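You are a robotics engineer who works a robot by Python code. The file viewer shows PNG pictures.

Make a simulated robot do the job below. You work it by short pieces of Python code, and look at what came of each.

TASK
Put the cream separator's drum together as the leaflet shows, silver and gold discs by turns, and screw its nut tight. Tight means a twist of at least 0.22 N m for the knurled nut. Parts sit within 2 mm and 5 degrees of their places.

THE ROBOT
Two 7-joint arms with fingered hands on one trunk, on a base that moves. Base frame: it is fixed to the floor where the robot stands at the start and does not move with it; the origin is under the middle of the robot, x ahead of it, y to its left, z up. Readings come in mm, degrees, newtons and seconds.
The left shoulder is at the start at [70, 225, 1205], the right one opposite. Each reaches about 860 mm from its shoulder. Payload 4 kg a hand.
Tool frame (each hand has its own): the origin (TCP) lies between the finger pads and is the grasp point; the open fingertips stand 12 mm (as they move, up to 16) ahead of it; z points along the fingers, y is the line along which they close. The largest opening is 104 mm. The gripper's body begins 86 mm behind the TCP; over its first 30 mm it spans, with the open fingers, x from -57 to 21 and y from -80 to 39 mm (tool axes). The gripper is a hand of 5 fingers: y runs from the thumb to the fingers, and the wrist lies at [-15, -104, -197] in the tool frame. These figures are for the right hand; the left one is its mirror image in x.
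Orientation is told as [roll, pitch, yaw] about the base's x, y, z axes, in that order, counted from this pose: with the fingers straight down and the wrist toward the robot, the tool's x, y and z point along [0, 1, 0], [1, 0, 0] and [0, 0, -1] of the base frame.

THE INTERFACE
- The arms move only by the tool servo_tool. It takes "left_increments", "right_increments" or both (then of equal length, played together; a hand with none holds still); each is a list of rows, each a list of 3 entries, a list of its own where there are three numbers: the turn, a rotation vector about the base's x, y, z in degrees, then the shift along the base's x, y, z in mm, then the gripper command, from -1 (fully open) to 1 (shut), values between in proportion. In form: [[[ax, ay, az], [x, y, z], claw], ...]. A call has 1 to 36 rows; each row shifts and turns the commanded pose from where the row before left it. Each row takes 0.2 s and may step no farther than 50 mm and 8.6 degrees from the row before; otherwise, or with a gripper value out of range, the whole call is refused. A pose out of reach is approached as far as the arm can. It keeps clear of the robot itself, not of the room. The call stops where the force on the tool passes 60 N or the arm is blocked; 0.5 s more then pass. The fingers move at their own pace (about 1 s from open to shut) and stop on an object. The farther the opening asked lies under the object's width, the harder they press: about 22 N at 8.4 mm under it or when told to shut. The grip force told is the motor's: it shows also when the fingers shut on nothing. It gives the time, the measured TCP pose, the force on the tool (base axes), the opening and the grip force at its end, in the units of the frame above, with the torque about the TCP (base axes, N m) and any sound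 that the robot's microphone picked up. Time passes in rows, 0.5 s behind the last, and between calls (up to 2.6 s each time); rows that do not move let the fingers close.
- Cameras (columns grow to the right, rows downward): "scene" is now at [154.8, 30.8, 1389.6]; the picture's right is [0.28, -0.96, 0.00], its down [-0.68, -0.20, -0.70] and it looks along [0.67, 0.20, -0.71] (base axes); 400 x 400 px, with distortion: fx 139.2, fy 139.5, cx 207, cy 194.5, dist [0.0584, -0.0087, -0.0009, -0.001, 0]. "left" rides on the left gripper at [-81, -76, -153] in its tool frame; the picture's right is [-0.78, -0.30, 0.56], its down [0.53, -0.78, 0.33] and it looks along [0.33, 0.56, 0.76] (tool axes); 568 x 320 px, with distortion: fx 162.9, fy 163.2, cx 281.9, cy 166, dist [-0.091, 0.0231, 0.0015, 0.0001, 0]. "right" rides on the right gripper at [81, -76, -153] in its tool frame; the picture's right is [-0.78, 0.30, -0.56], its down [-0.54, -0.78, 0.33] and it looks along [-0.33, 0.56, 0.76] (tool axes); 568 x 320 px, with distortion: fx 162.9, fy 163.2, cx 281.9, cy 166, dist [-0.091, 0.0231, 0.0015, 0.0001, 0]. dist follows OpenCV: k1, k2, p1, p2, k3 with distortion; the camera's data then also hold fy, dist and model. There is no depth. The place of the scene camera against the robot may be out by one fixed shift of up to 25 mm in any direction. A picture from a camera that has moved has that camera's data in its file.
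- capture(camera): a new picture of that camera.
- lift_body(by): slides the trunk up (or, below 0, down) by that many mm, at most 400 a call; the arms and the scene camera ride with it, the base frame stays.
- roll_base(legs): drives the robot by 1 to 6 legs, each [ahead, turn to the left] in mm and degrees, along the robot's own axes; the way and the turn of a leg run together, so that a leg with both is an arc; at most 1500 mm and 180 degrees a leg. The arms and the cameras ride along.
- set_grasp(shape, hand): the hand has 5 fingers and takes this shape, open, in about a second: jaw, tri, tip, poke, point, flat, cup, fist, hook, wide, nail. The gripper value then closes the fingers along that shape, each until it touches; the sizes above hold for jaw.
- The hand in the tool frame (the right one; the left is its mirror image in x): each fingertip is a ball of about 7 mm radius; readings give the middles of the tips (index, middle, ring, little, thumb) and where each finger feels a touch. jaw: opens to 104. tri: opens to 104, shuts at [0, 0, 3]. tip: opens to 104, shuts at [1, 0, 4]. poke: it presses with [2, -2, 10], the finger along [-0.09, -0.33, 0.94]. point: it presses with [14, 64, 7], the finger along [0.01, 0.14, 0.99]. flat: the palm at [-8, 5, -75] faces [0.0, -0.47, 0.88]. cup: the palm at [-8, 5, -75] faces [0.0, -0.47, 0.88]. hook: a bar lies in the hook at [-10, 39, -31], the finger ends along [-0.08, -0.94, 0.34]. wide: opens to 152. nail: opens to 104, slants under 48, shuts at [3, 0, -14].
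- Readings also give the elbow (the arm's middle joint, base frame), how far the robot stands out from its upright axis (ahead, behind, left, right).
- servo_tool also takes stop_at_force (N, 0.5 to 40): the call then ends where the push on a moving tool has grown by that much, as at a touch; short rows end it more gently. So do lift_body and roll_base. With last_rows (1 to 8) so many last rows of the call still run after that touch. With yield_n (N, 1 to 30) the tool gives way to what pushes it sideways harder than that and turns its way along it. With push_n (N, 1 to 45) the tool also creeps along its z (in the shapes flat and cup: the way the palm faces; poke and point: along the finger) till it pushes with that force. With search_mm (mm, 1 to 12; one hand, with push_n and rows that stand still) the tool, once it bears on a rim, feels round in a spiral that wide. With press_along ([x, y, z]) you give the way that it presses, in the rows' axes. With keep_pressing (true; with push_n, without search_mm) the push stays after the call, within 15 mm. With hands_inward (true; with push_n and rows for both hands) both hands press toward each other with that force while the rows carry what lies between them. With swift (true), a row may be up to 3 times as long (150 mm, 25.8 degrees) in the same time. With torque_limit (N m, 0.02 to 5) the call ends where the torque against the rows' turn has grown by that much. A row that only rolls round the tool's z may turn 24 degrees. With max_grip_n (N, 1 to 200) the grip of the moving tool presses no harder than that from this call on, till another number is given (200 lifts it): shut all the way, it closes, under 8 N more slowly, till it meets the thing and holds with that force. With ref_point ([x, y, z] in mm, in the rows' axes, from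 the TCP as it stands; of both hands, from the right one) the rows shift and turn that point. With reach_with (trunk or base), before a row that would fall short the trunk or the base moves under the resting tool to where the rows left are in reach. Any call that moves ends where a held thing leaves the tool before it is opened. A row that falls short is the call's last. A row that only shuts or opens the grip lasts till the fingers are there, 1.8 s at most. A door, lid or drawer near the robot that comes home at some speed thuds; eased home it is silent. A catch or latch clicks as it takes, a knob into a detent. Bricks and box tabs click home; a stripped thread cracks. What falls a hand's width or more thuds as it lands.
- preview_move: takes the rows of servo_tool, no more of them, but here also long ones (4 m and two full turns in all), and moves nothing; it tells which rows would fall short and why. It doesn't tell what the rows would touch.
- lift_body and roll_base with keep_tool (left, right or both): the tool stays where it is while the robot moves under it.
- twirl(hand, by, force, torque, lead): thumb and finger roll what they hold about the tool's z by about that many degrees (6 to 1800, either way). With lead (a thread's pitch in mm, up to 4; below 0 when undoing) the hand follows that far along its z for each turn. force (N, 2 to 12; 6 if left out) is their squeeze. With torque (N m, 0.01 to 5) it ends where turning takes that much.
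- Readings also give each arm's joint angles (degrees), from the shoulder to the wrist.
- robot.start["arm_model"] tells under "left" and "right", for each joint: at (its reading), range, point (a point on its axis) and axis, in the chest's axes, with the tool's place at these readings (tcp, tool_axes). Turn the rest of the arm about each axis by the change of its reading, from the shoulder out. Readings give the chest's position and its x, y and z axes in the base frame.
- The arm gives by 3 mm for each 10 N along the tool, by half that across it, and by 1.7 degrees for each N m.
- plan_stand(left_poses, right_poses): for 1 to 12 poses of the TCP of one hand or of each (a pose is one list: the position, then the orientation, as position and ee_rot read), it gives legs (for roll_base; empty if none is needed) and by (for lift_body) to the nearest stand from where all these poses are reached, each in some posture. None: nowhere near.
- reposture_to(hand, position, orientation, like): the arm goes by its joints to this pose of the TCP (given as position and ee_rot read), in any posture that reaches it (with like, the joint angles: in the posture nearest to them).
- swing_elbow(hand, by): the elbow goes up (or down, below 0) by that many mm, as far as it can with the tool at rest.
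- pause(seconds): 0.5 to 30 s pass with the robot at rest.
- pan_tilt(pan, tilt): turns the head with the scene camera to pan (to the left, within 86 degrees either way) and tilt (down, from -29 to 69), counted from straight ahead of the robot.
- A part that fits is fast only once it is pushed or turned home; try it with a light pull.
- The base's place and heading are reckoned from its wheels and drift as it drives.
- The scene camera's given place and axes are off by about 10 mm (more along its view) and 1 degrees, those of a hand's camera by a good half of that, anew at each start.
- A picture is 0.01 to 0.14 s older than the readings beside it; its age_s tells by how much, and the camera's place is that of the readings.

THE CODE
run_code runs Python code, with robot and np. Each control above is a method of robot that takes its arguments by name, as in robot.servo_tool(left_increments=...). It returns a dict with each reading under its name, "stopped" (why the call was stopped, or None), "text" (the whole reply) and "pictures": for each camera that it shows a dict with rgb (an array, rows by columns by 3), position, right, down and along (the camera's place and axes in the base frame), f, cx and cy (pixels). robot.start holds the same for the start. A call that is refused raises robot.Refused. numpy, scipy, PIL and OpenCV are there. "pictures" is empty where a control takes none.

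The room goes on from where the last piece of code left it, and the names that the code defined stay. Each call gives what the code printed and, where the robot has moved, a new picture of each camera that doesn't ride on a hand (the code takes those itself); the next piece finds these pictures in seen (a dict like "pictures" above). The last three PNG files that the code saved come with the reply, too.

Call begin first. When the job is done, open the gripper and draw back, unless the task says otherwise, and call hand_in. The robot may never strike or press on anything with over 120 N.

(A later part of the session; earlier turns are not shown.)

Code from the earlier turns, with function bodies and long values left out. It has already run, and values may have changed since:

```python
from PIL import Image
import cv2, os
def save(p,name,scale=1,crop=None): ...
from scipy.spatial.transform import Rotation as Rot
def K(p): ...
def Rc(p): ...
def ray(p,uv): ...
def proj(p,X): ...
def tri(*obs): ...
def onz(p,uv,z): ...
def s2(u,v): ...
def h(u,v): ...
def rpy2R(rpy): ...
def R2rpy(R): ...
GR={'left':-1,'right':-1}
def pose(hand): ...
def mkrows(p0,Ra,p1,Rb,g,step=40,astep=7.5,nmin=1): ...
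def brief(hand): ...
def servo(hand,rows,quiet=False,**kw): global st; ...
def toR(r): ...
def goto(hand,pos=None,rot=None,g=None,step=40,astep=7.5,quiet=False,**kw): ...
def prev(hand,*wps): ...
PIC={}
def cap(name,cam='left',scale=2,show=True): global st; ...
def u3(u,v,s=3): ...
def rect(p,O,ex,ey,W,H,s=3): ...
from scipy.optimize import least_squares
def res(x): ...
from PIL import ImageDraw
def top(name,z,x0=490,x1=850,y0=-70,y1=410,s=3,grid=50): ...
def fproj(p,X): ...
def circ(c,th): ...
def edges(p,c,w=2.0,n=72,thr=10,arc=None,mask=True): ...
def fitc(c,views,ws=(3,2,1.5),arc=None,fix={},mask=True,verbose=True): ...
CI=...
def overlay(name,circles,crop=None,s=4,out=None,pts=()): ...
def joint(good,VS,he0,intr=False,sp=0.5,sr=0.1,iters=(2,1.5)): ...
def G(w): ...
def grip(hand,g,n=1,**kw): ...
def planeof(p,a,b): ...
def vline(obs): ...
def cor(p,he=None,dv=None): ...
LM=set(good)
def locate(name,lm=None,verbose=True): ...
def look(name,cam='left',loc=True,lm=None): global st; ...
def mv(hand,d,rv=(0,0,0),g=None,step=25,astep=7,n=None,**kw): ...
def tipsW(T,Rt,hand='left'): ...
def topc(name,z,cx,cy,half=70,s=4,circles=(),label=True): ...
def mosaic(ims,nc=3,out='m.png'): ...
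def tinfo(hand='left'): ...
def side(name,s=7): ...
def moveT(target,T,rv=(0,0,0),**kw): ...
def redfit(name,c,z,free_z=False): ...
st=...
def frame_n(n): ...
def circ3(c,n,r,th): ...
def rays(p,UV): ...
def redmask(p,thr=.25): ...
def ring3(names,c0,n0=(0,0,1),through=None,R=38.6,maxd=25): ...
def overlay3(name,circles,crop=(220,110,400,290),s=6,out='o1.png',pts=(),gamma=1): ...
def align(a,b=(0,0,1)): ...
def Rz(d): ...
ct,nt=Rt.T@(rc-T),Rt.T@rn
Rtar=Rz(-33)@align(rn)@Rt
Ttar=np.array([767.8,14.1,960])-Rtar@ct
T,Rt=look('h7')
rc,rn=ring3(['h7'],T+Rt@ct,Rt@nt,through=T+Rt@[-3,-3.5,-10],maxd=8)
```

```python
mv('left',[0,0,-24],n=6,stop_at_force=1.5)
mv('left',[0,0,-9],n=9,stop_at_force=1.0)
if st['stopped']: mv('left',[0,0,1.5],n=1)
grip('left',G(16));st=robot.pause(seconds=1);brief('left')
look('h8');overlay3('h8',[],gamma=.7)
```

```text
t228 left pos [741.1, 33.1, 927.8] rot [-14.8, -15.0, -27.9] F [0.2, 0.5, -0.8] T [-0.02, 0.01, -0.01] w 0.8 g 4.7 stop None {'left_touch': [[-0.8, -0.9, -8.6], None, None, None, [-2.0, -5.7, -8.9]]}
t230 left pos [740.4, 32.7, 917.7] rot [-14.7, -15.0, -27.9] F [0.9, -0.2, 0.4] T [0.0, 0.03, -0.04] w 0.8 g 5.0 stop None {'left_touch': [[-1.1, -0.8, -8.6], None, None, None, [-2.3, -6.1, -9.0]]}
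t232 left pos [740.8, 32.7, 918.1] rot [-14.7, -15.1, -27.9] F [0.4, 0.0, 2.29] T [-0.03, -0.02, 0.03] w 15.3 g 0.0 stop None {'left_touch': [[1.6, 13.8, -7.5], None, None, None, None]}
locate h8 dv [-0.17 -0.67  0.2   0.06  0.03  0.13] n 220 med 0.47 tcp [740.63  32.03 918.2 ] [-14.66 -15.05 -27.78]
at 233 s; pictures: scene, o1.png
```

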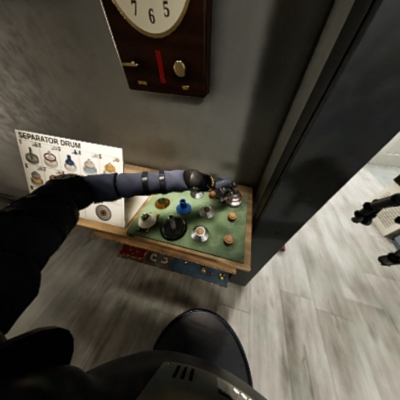

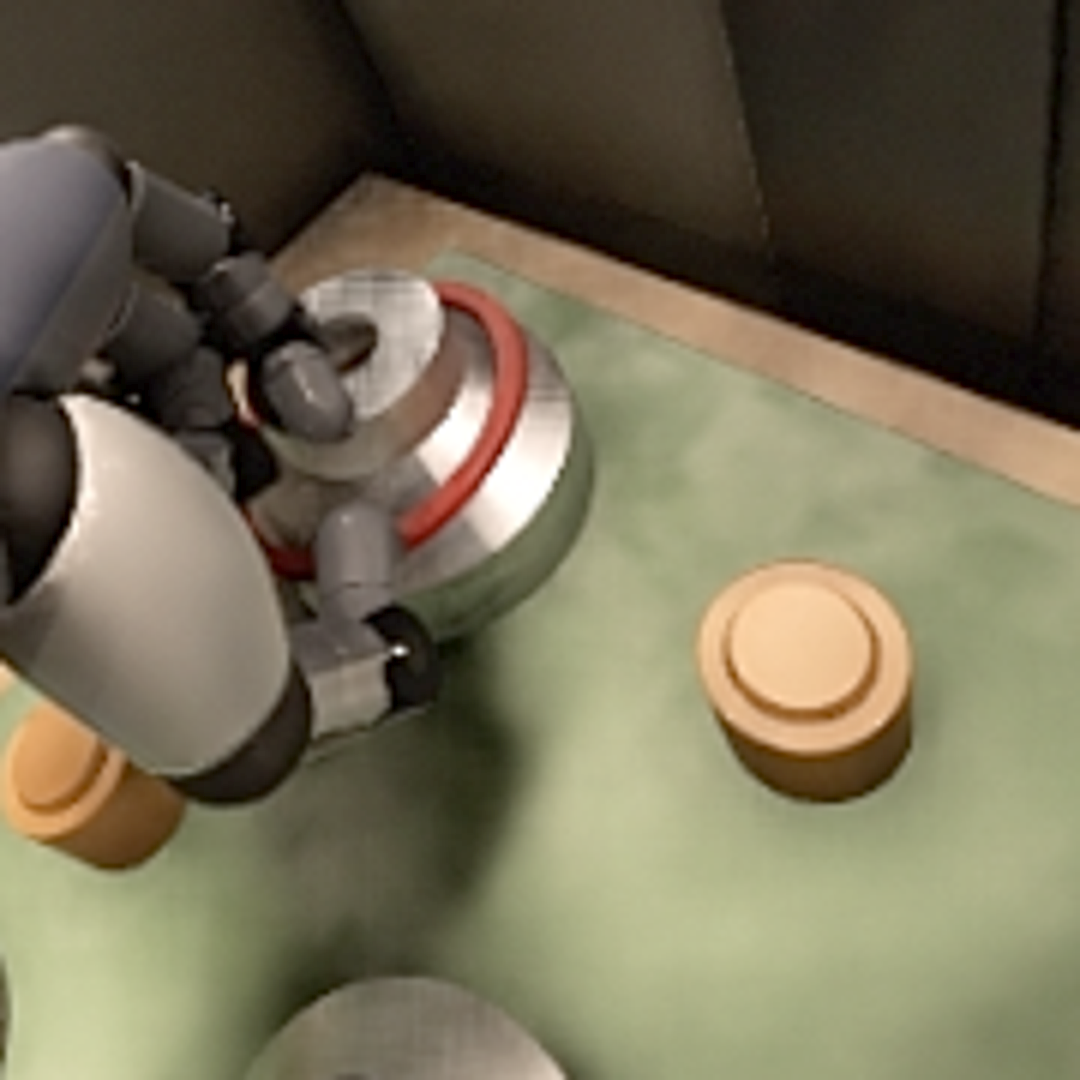

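```python
mv('left',[0,0,40],step=10,max_grip_n=200,quiet=True)
goto('left',[740,110,970],[0,-10,-10],quiet=True)
st=robot.set_grasp(shape='tri',hand='left');GR['left']=-1
look('i0')
goto('left',[780,90,975],[0,0,-30],quiet=True);look('i1')
goto('left',[767.8,14,960],[0,-1,-35],g=G(98),quiet=True);T,Rt=look('i2')
rc,rn=ring3(['i0','i1','i2'],(767.8,14,906),maxd=10)
mosaic([overlay3(v,[(rc,rn,38.6)],crop=tuple(int(a) for a in np.r_[fproj(cor(PIC[v]),rc)-50,fproj(cor(PIC[v]),rc)+50]),s=5,out=None) for v in ('i0','i1','i2')])
for v in ('i0','i1'): fitc(CI['hoodtop'],[v],fix={2:CI['hoodtop'][2]})
```

```text
locate i0 dv [-0.28  1.25 -1.29  0.19  0.13  0.05] n 358 med 0.47 tcp [740.82 110.25 968.31] [ 0.57 -9.54 -9.98]
locate i1 dv [-0.53  0.17 -1.07  0.12 -0.06  0.01] n 306 med 0.48 tcp [778.67  87.97 973.83] [  0.23   0.   -29.89]
locate i2 dv [-0.24  0.09 -1.79  0.02 -0.08  0.03] n 274 med 0.6 tcp [766.86  16.19 960.21] [ -0.03  -1.16 -34.77]
ring3 [773.61  16.57 903.63] n [0.14 0.1  0.98] tilt 10.3 npx 1757 rms 2.25
[768.04  13.86 930.48  23.5 ] n 73 med 0.11
[768.12  13.91 930.48  23.52] n 73 med 0.12
at 240 s; pictures: scene, m.png
```

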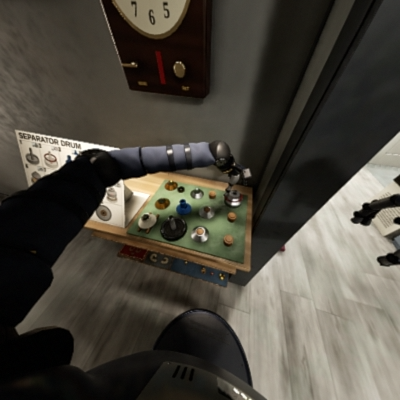

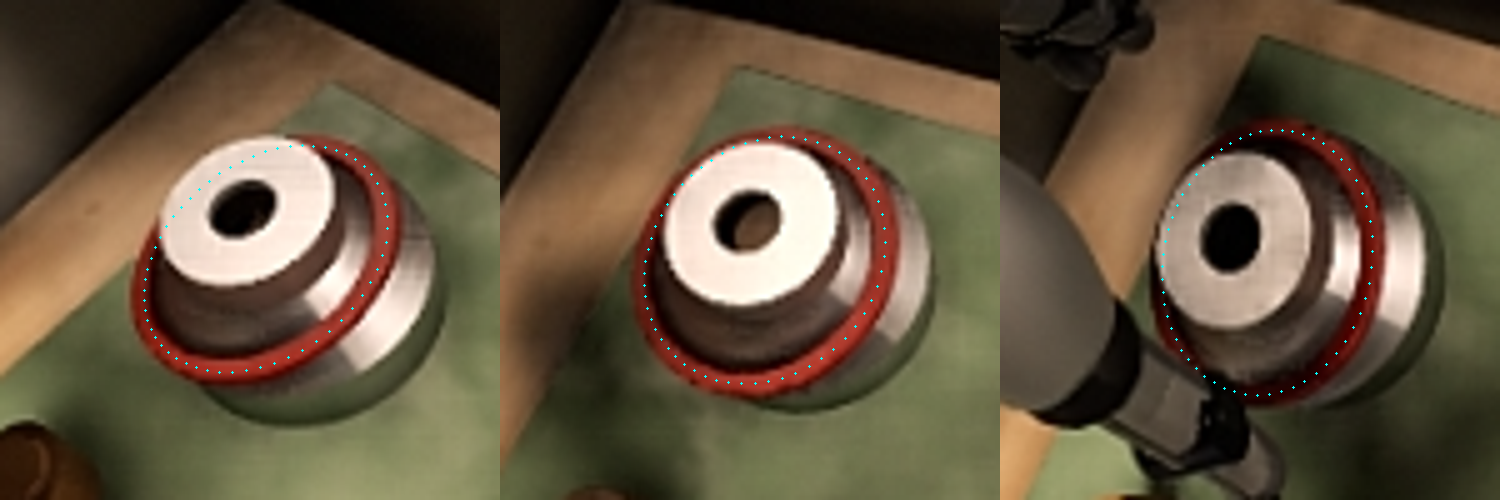

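```python
LM-= {'hoodhole'}
Rtar=align([0,0,1],rn)@rpy2R([0,-0.6,-50])
Ttar=rc-Rtar@[0,0,4.5]
goto('left',Ttar+rn*35,Rtar,step=12,quiet=True)
T,Rt=look('i3');rc2,rn2=ring3(['i0','i1','i3'],rc,rn,maxd=6)
moveT(Ttar+rn*12,T,n=4,stop_at_force=2)
T,Rt=look('i4');print('ring in tool',Rt.T@(rc-T))
overlay3('i4',[(rc,rn,38.6)],gamma=.7,pts=tipsW(T,Rt))
```

```text
locate i3 dv [-0.1   0.42 -0.41 -0.05  0.07  0.1 ] n 193 med 0.47 tcp [780.3   20.72 940.59] [ -9.98   0.1  -50.1 ]
ring3 [774.24  16.3  903.28] n [0.12 0.12 0.99] tilt 9.7 npx 1853 rms 2.28
t243 left pos [776.2, 17.9, 920.2] rot [-9.9, 0.1, -50.2] F [-0.1, -0.4, 0.6] T [-0.02, 0.03, -0.02] w 96.9 g 0.0 stop None {}
locate i4 dv [-0.48  0.37 -0.42 -0.06  0.05  0.07] n 179 med 0.57 tcp [775.82  18.47 920.18] [-10.08   0.09 -50.13]
ring in tool [ 0.02  0.07 16.8 ]
at 243 s; pictures: scene, o1.png
```

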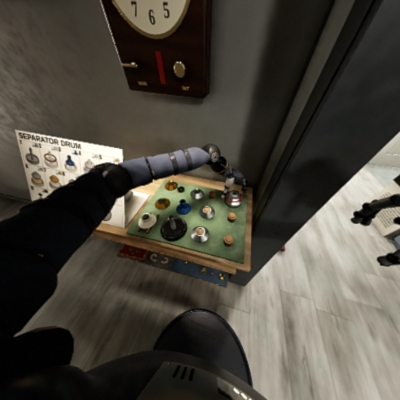

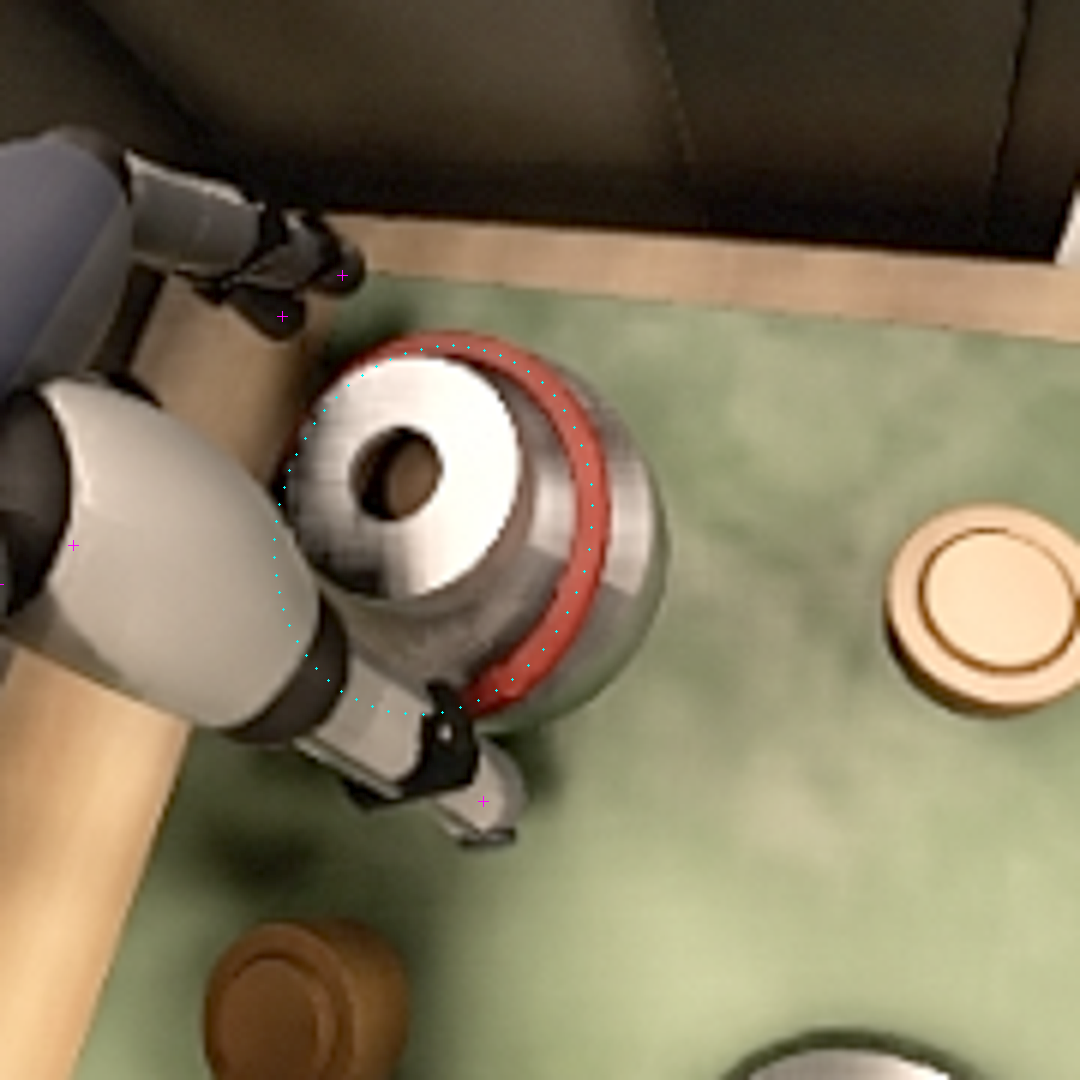

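```python
mv('left',Rt[:,2]*13,n=5,stop_at_force=2)
grip('left',G(70),max_grip_n=5);st=robot.pause(seconds=.7);brief('left');tinfo()
mv('left',[0,0,8],n=3);tinfo()
T,Rt=look('i5');overlay3('i5',[],gamma=.7,pts=tipsW(T,Rt))
```

```text
t245 left pos [774.9, 15.8, 907.0] rot [-10.0, 0.1, -50.2] F [-0.3, -0.3, -0.1] T [-0.01, -0.02, 0.01] w 96.9 g 0.0 stop None {}
t247 left pos [774.8, 15.7, 907.1] rot [-10.0, 0.1, -50.2] F [0.09, -0.16, 0.05] T [-0.01, -0.02, 0.0] w 81.2 g 5.3 stop None {'left_touch': [[-7.8, 37.2, 3.7], [9.7, 36.6, 3.9], None, None, [0.7, -44.9, 2.6]]}
  tips [[-9.6, 41.9, 3.0], [9.0, 42.4, 4.2], [24.6, -4.3, -64.1], [36.9, -5.4, -69.1], [-0.2, -51.0, 4.1]] 
  touch [[-7.8, 37.2, 3.7], [9.7, 36.6, 3.9], None, None, [0.7, -44.9, 2.6]]
t248 left pos [774.0, 16.3, 914.2] rot [-10.0, 0.1, -50.2] F [-0.9, -0.8, 0.4] T [-0.01, 0.0, -0.02] w 81.2 g 4.7 stop None {'left_touch': [[-7.1, 37.1, 3.4], [9.2, 36.6, 4.3], None, None, [1.3, -45.0, 2.4]]}
  tips [[-9.6, 41.9, 3.0], [9.0, 42.4, 4.2], [24.6, -4.3, -64.1], [36.9, -5.4, -69.1], [-0.2, -51.0, 4.1]] 
  touch [[-7.1, 37.1, 3.4], [9.2, 36.6, 4.3], None, None, [1.3, -45.0, 2.4]]
locate i5 dv [-0.44  0.65 -0.59  0.    0.03  0.01] n 164 med 0.49 tcp [773.66  17.05 913.61] [-10.02   0.12 -50.19]
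at 248 s; pictures: scene, o1.png
```

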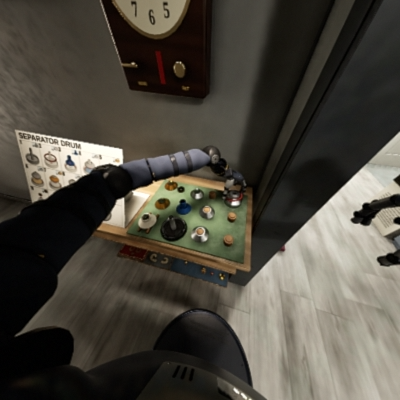

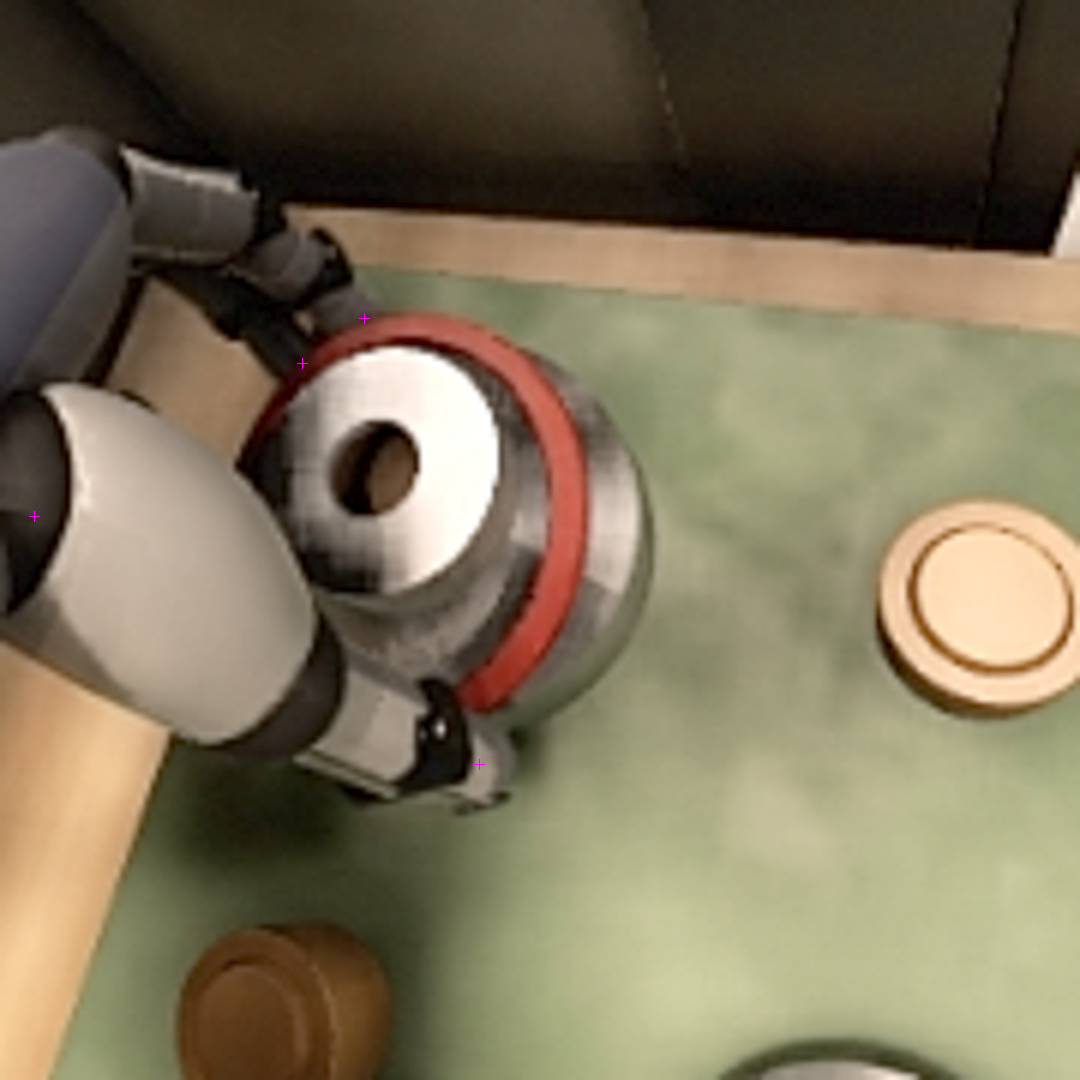

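```python
mv('left',[0,0,50],step=10,quiet=True)
goto('left',[660,130,1000],[0,-0.5,-40],step=20,astep=4,quiet=True)
goto('left',[557,215,990],[0,-0.5,-35],step=20)
print(st['left_joint angles'],st['left_elbow'])
T,Rt=look('j0');tinfo()
rc,rn=ring3(['j0'],T+Rt@[0.5,-3.6,3.3],maxd=8,through=T+Rt@[1,-42.3,2.8]);print('tool',Rt.T@(rc-T),Rt.T@rn)
overlay3('j0',[(rc,rn,38.6),((555.5,216.7,893.3),(0,0,1),43.3),((555.5,216.7,958),(0,0,1),7.5)],gamma=.7,pts=tipsW(T,Rt))
```

```text
t254 left pos [556.7, 214.9, 987.8] rot [0.1, -0.4, -35.2] F [0.0, 0.0, 0.2] T [-0.01, 0.0, -0.02] w 82.6 g 4.5 stop None {'left_touch': [[-7.8, 36.7, 3.8], [8.7, 37.1, 4.6], None, None, [-0.8, -44.7, 2.9]]}
[75.0, 78.6, -78.3, 138.3, 68.6, -56.4, 29.1] [300.3, 545.5, 1185.6]
locate j0 dv [-1.23 -0.57  0.42 -0.03  0.02 -0.07] n 365 med 0.41 tcp [555.57 214.53 988.42] [  0.16  -0.3  -35.37]
  tips [[-8.7, 41.6, 5.4], [9.0, 42.4, 4.2], [24.6, -4.3, -64.1], [36.9, -5.4, -69.1], [-0.2, -51.0, 4.1]] 
  touch [[-8.3, 36.8, 3.4], [7.8, 36.7, 3.9], None, None, [0.5, -44.6, 2.7]]
ring3 [552.16 216.69 987.22] n [-0.04  0.03  1.  ] tilt 2.8 npx 563 rms 1.85
tool [-0.21 -4.03  1.18] [ 0.   -0.04 -1.  ]
at 254 s; pictures: scene, o1.png
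```

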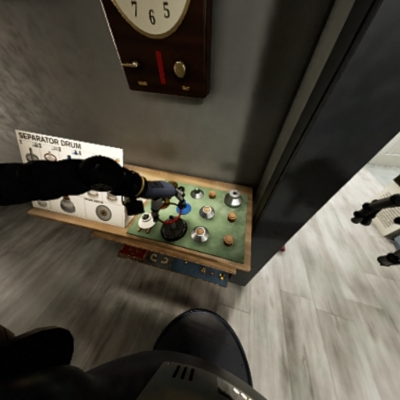

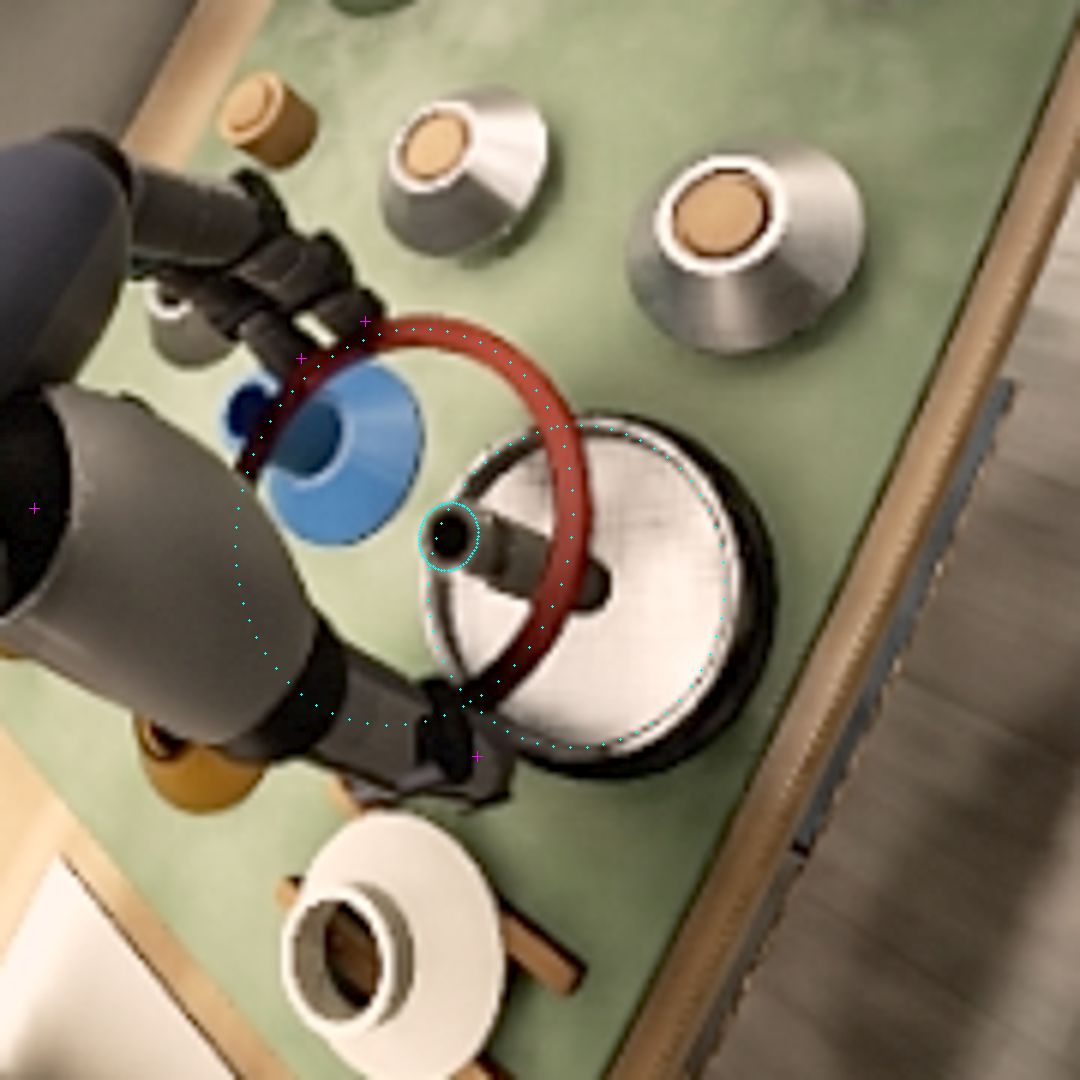

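```python
BC=np.array([555.4,216.8])
ct=np.array([0.1,-3.9,3.0])
def tgt(z,Rt,ct,c=None):
    c=BC if c is None else c
    return np.r_[np.array(c[:2])-(Rt@ct)[:2],z]
moveT(tgt(935,Rt,ct),T,n=8,stop_at_force=2)
mv('left',[0,0,-24],n=8,stop_at_force=1.5)
T,Rt=look('j1');tinfo()
print('ring by hand',T+Rt@ct)
rc,rn=ring3(['j1'],T+Rt@ct,maxd=6,through=T+Rt@[0.5,-42.3,2.8])
overlay3('j1',[(rc,rn,38.6),((*BC,893.3),(0,0,1),43.3),((*BC,958),(0,0,1),7.5)],gamma=.7,pts=tipsW(T,Rt))
```

```text
t257 left pos [558.3, 214.6, 935.8] rot [0.2, -0.3, -35.3] F [0.4, -0.7, -0.6] T [0.01, 0.03, 0.01] w 82.8 g 4.9 stop None {'left_touch': [[-8.0, 36.2, 4.3], [8.0, 37.9, 4.2], None, None, [0.5, -44.8, 2.7]]}
t259 left pos [560.0, 214.8, 913.3] rot [0.2, -0.3, -35.3] F [-0.1, 0.4, -0.4] T [0.0, -0.01, 0.04] w 82.6 g 5.1 stop None {'left_touch': [[-7.9, 36.3, 4.0], [8.8, 36.4, 3.9], None, None, [1.5, -44.5, 2.9]]}
locate j1 dv [-1.11 -0.23  0.42 -0.08  0.01  0.02] n 335 med 0.4 tcp [558.69 214.17 913.62] [  0.03  -0.34 -35.28]
  tips [[-8.9, 42.3, 3.8], [9.0, 42.4, 4.2], [24.6, -4.3, -64.1], [36.9, -5.4, -69.1], [0.2, -51.9, 3.4]] 
  touch [[-7.9, 36.9, 3.9], [7.9, 37.1, 4.1], None, None, [1.2, -45.0, 3.2]]
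ring by hand [555.58 216.49 910.6 ]
ring3 [555.28 216.59 911.06] n [-0.07 -0.07  1.  ] tilt 5.4 npx 619 rms 2.02
at 260 s; pictures: scene, o1.png
```

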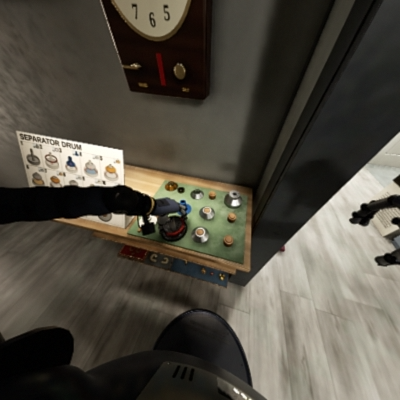

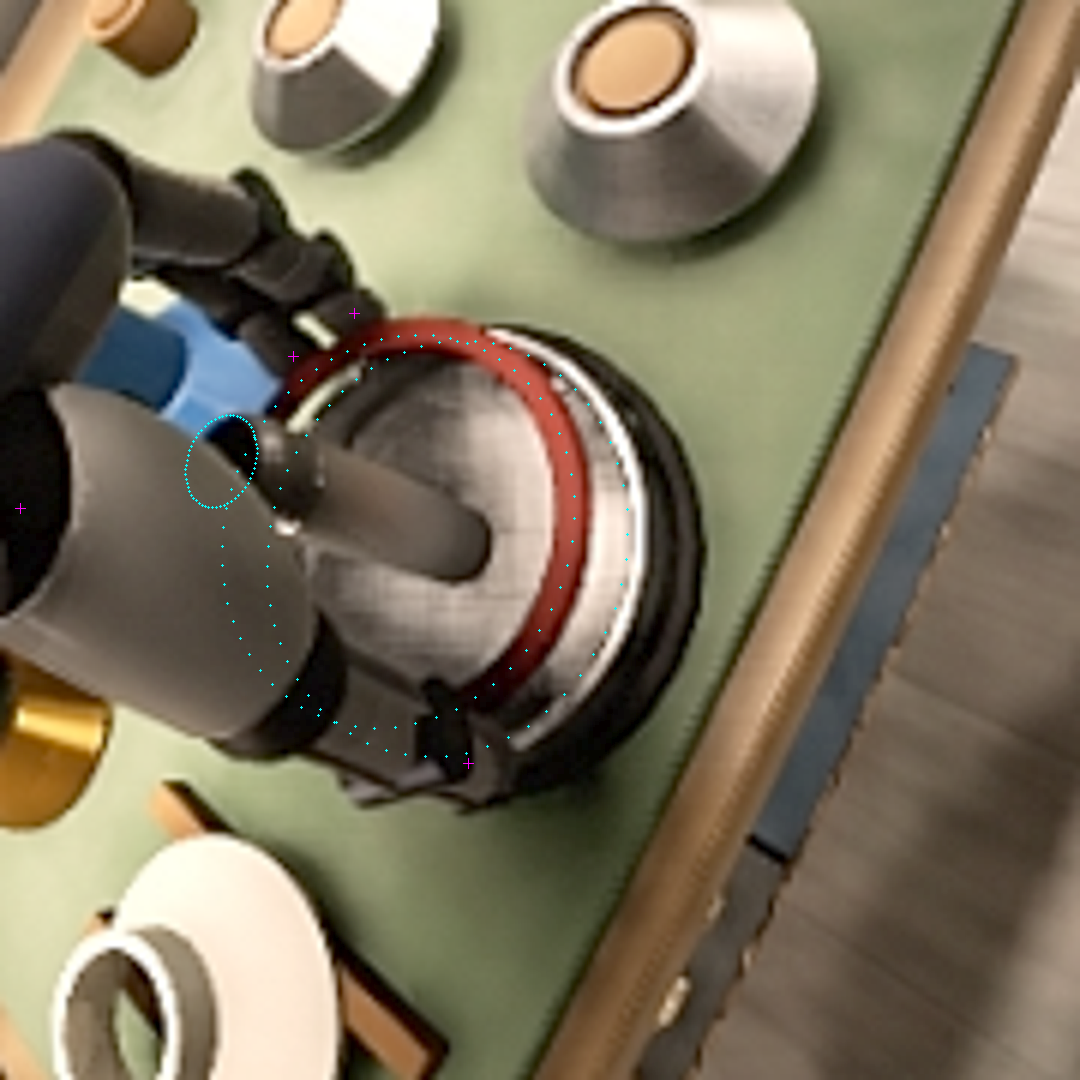

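```python
mv('left',[0,0.2,-14],n=14,stop_at_force=1.5);tinfo()
T,Rt=look('j2');print('ring by hand',T+Rt@ct)
overlay3('j2',[((*BC,893.3),(0,0,1),43.3)],gamma=.7,pts=tipsW(T,Rt))
```

```text
t263 left pos [559.4, 214.5, 902.8] rot [0.2, -0.2, -35.3] F [-0.3, 1.0, 1.1] T [0.05, 0.08, -0.01] w 82.5 g 5.3 stop stopped in row 13 (left hand): the force on the tool changed by as much as was asked; the commanded pose now lies on the row's line, as far along as the tool got {'left_touch': [[-7.7, 37.4, 4.4], [7.9, 37.3, 3.6], None, None, [-0.2, -48.3, 5.7]]}
  tips [[-8.9, 42.3, 3.8], [9.0, 42.4, 4.2], [24.6, -4.3, -64.1], [36.9, -5.4, -69.1], [0.2, -51.9, 3.4]] 
  touch [[-7.7, 37.4, 4.4], [7.9, 37.3, 3.6], None, None, [-0.2, -48.3, 5.7]]
locate j2 dv [-1.29  0.63  1.14 -0.03  0.02 -0.08] n 332 med 0.41 tcp [558.01 215.13 903.94] [  0.16  -0.2  -35.38]
ring by hand [554.9  217.48 900.93]
at 263 s; pictures: scene, o1.png
```

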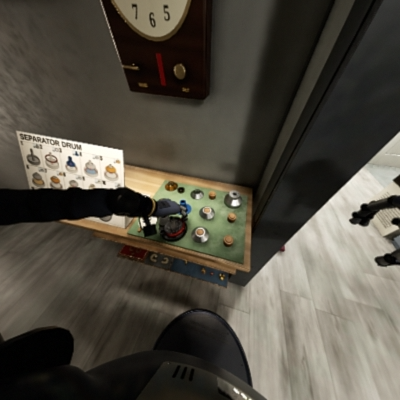

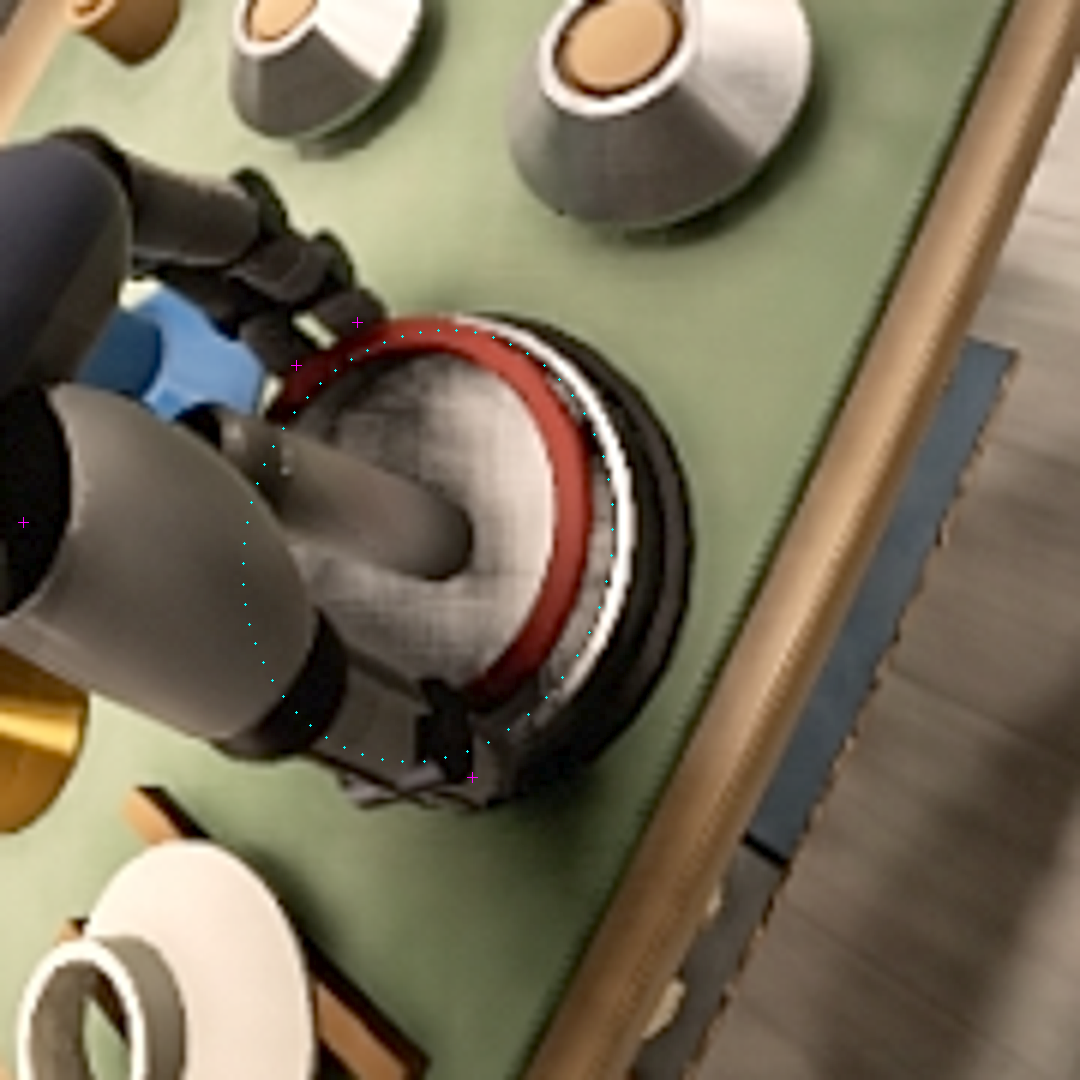

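```python
mv('left',[0,0,0.7],n=1,quiet=True)
grip('left',G(94));st=robot.pause(seconds=.7);brief('left')
mv('left',[0,0,80],step=12,max_grip_n=200)
look('j3')
goto('left',[630,280,1000],[0,0,-10],quiet=True);look('j4')
rc,rn=ring3(['j3','j4'],(*BC,884),maxd=8)
mosaic([overlay3(v,[(rc,rn,38.6)],crop=tuple(int(a) for a in np.r_[fproj(cor(PIC[v]),rc)-55,fproj(cor(PIC[v]),rc)+55]),s=7,out=None) for v in ('j3','j4')])
```

```text
t266 left pos [560.0, 213.8, 903.4] rot [0.2, -0.3, -35.3] F [-0.12, -0.29, 0.16] T [0.01, -0.02, -0.02] w 94.1 g 0.1 stop None {}
t268 left pos [558.6, 215.1, 983.1] rot [0.0, -0.4, -35.3] F [0.2, -0.1, -0.2] T [0.03, 0.0, 0.01] w 94.1 g 0.1 stop None {}
locate j3 dv [-0.19 -0.62  1.02 -0.02  0.03 -0.03] n 394 med 0.41 tcp [558.61 214.58 984.02] [  0.06  -0.29 -35.33]
locate j4 dv [-0.4  -0.5  -0.18 -0.01  0.06 -0.02] n 529 med 0.24 tcp [629.8  278.7  999.92] [-0.22  0.06 -9.82]
ring3 [555.54 216.33 886.72] n [-0.06  0.02  1.  ] tilt 3.6 npx 1214 rms 1.8
at 270 s; pictures: scene, m.png
```

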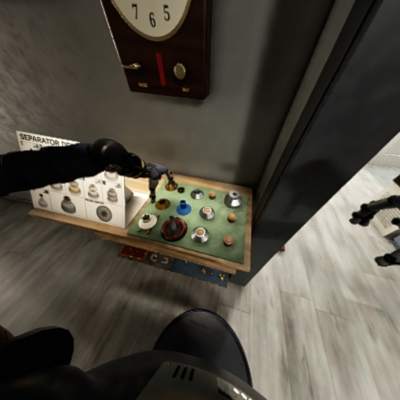

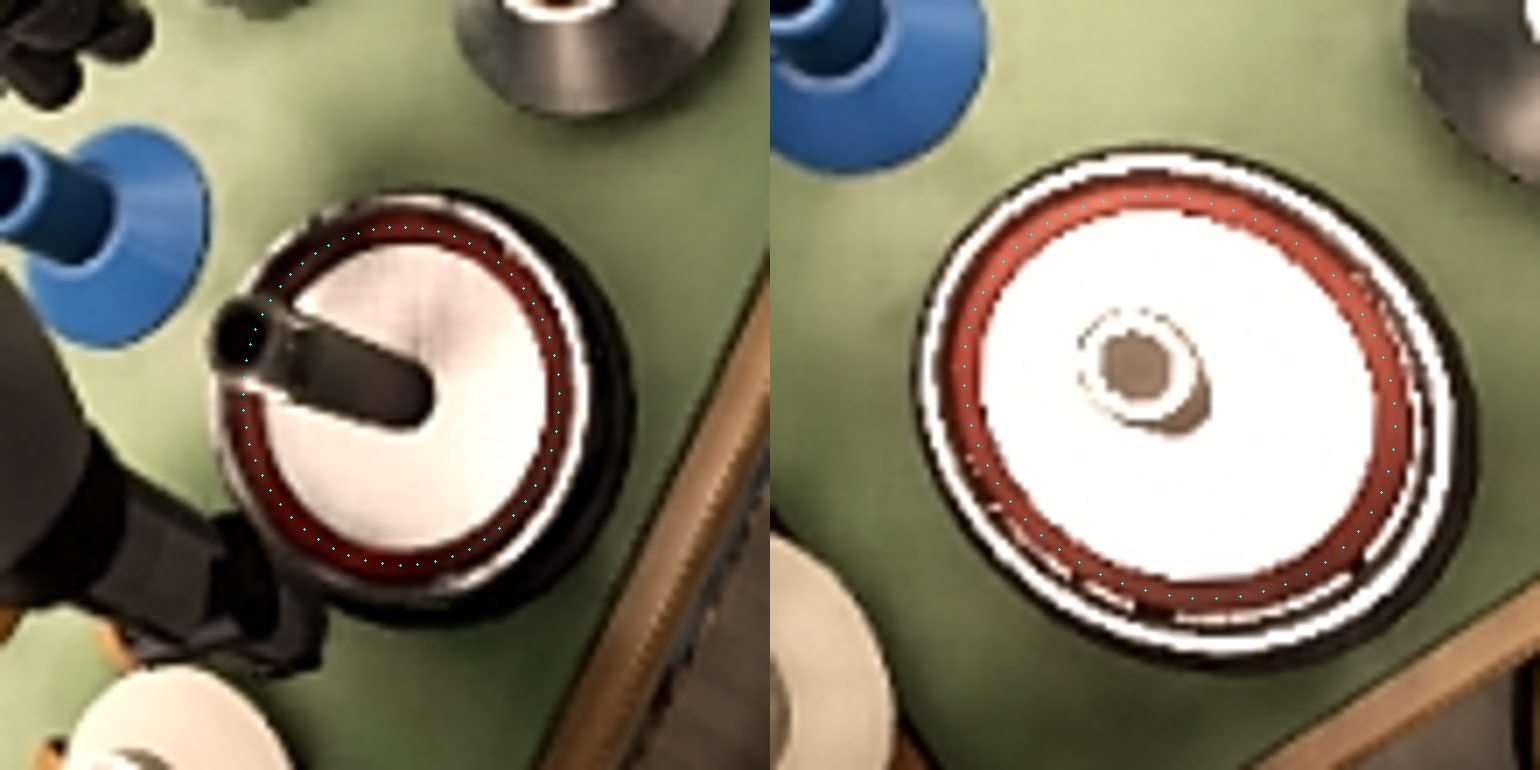

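```python
goto('left',[570,270,1000],[0,-38,-20],g=G(40),quiet=True);look('j5')
goto('left',[640,170,1000],[0,-10,-10],quiet=True);look('j6')
goto('left',[660,230,985],[0,-5,35],quiet=True);look('j7')
VJ=['j3','j4','j5','j6','j7']
fitc((*BC,884,36),VJ,ws=(1.5,1,1),arc=60)
def crop_at(v,X,r): u=fproj(cor(PIC[v]),np.array(X,float));return tuple(int(a) for a in np.r_[u-r,u+r])
mosaic([overlay3(v,[((*BC,884),(0,0,1),38.6)],crop=crop_at(v,(*BC,890),55),s=7,out=None,gamma=.7) for v in ('j5','j6','j7')],2)
```

```text
locate j5 dv [ 0.04  0.1   0.83  0.06 -0.07  0.05] n 496 med 0.45 tcp [570.64 271.5  999.93] [  0.5  -38.04 -20.02]
locate j6 dv [-0.25 -0.51 -0.23  0.1   0.02  0.03] n 499 med 0.46 tcp [571.85 268.89 999.17] [  0.41 -37.95 -20.14]
locate j7 dv [ 0.21  0.24  0.84  0.08 -0.03  0.01] n 485 med 0.44 tcp [574.21 269.84 999.34] [  0.01 -37.6  -19.45]
[555.88 216.35 885.19  35.62] n 360 med 0.13
at 274 s; pictures: scene, m.png
```

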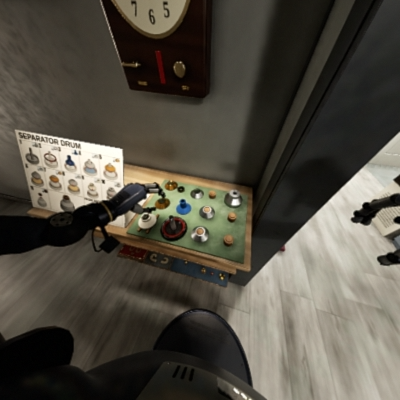

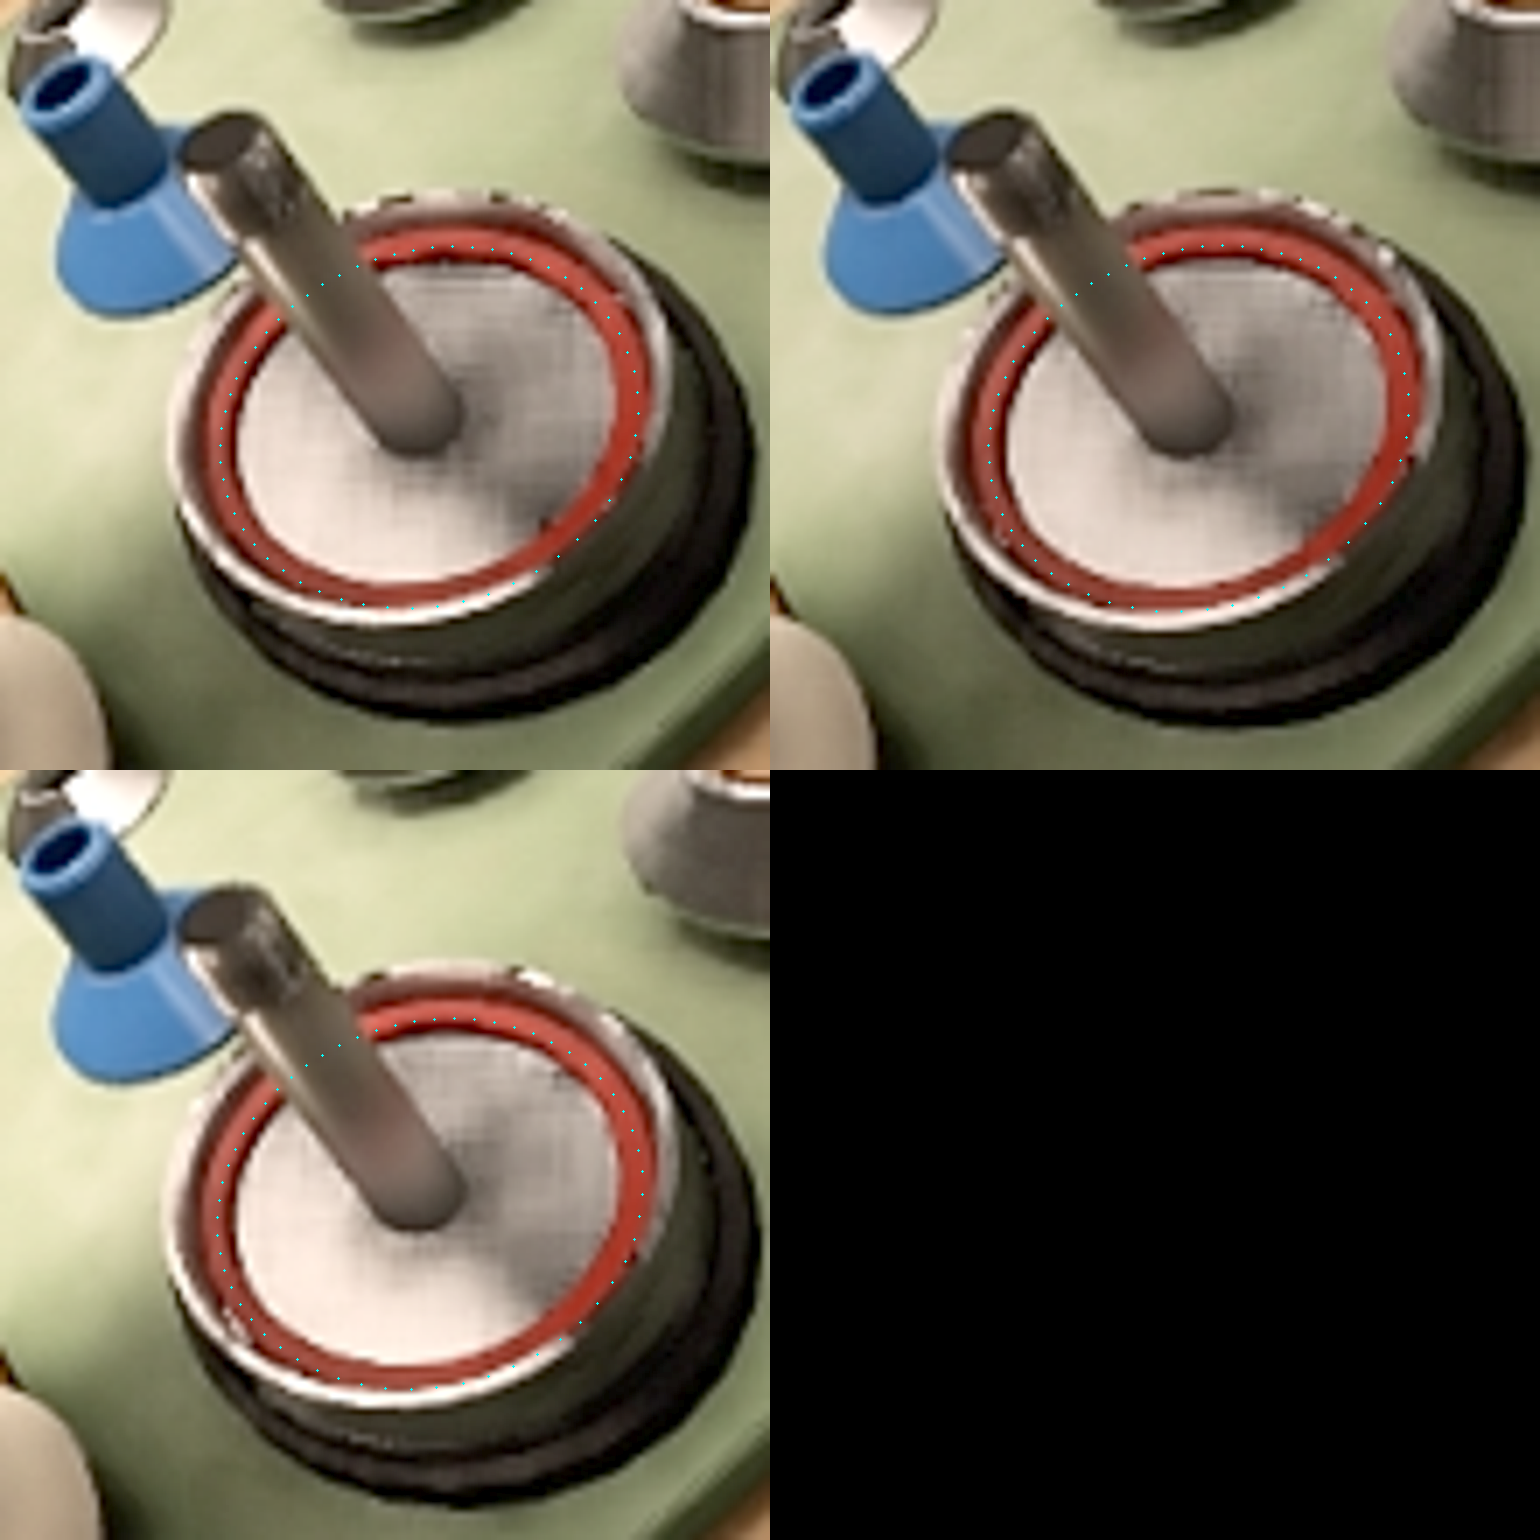

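```python
print(st['left_joint angles'],st['left_elbow'],st['chest position'])
prev('left',([640,170,1000],[0,-10,-10]))
prev('left',([620,270,1000],[0,-38,-20]),([660,220,985],[0,0,-20]))
```

```text
[65.7, 99.5, -98.6, 143.8, -33.2, -28.6, 107.7] [184.4, 555.7, 1215.6] [150.9, 1.7, 1202.6]
left hand would fall short: row 1, 2 (row 1: joint 4 at its end (1 is at the shoulder); short by 56.0 mm and 13.0 degrees; another posture of the arm reaches the last pose; with reach_with the robot looks for a place from which the rows are in reach)
left fingertips at the last pose, as now bent (base frame): [[664.0, 158.0, 1002.0], [667.0, 175.0, 1002.0], [627.0, 198.0, 1055.0], [627.0, 210.0, 1060.0], [612.0, 176.0, 994.0]]
every row is in reach
left fingertips at the last pose, as now bent (base frame): [[681.0, 203.0, 982.0], [687.0, 220.0, 982.0], [661.0, 247.0, 1042.0], [664.0, 257.0, 1047.0], [632.0, 231.0, 983.0]]
at 274 s; pictures: scene
```

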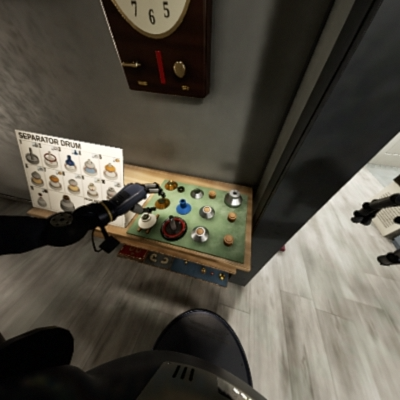

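```python
_servo0=servo
def servo(hand,rows,quiet=False,**kw):
    p0,Ra=pose(hand);s_=_servo0(hand,rows,quiet,**kw)
    exp=p0+np.sum([r[1] for r in rows],0);err=np.linalg.norm(pose(hand)[0]-exp)
    known=('t','left_','right_','trunk travel','robot x','stands out','chest','head pan')
    extra=[l for l in st['text'].split('\n') if not l.startswith(('t:',)+known[1:])]
    if extra and not st['stopped']: print('  EXTRA',extra)
    if err>7 and not st['stopped'] and 'push_n' not in kw and 'ref_point' not in kw:
        brief(hand);raise RuntimeError('fell short by %.0f'%err)
    return s_
goto('left',[620,270,1000],[0,-38,-20],quiet=True)
goto('left',[661,220,985],[0,-0.5,-25],g=G(50),quiet=True)
goto('left',[661,220,950],[0,-0.5,-25],step=15)
print(st['left_joint angles'],st['left_elbow'])
LM-={'bluerim','bluehole'}
T,Rt=look('k0')
b1_=fitc(CI['bluehole'],['k0'],fix={2:CI['bluehole'][2]});b2_=fitc(CI['bluerim'],['k0'],fix={2:CI['bluerim'][2]})
overlay('k0',[b1_,b2_,(*b1_[:3],12.3)],(220,110,400,290),6,'o1.png',pts=tipsW(T,Rt))
```

```text
EXTRA ["left joints allow a turn about the tool's z of: [280.0, -30.0]"]
  EXTRA ["left joints allow a turn about the tool's z of: [200.0, -150.0]"]
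t278 left pos [659.7, 220.8, 950.4] rot [0.1, -0.7, -24.8] F [0.2, -0.7, 0.3] T [0.0, -0.03, 0.02] w 47.9 g 0.0 stop None {}
  EXTRA ["left joints allow a turn about the tool's z of: [200.0, -130.0]"]
[80.8, 65.7, -89.6, 119.6, 60.7, -53.1, 37.6] [371.3, 519.4, 1176.8]
locate k0 dv [-0.56 -0.27 -0.28  0.06  0.01 -0.11] n 344 med 0.42 tcp [658.94 220.43 950.32] [  0.16  -0.67 -24.92]
[662.17 221.36 925.28  10.84] n 66 med 0.21
[661.32 219.79 874.17  34.26] n 58 med 0.12
at 278 s; pictures: scene, o1.png
```

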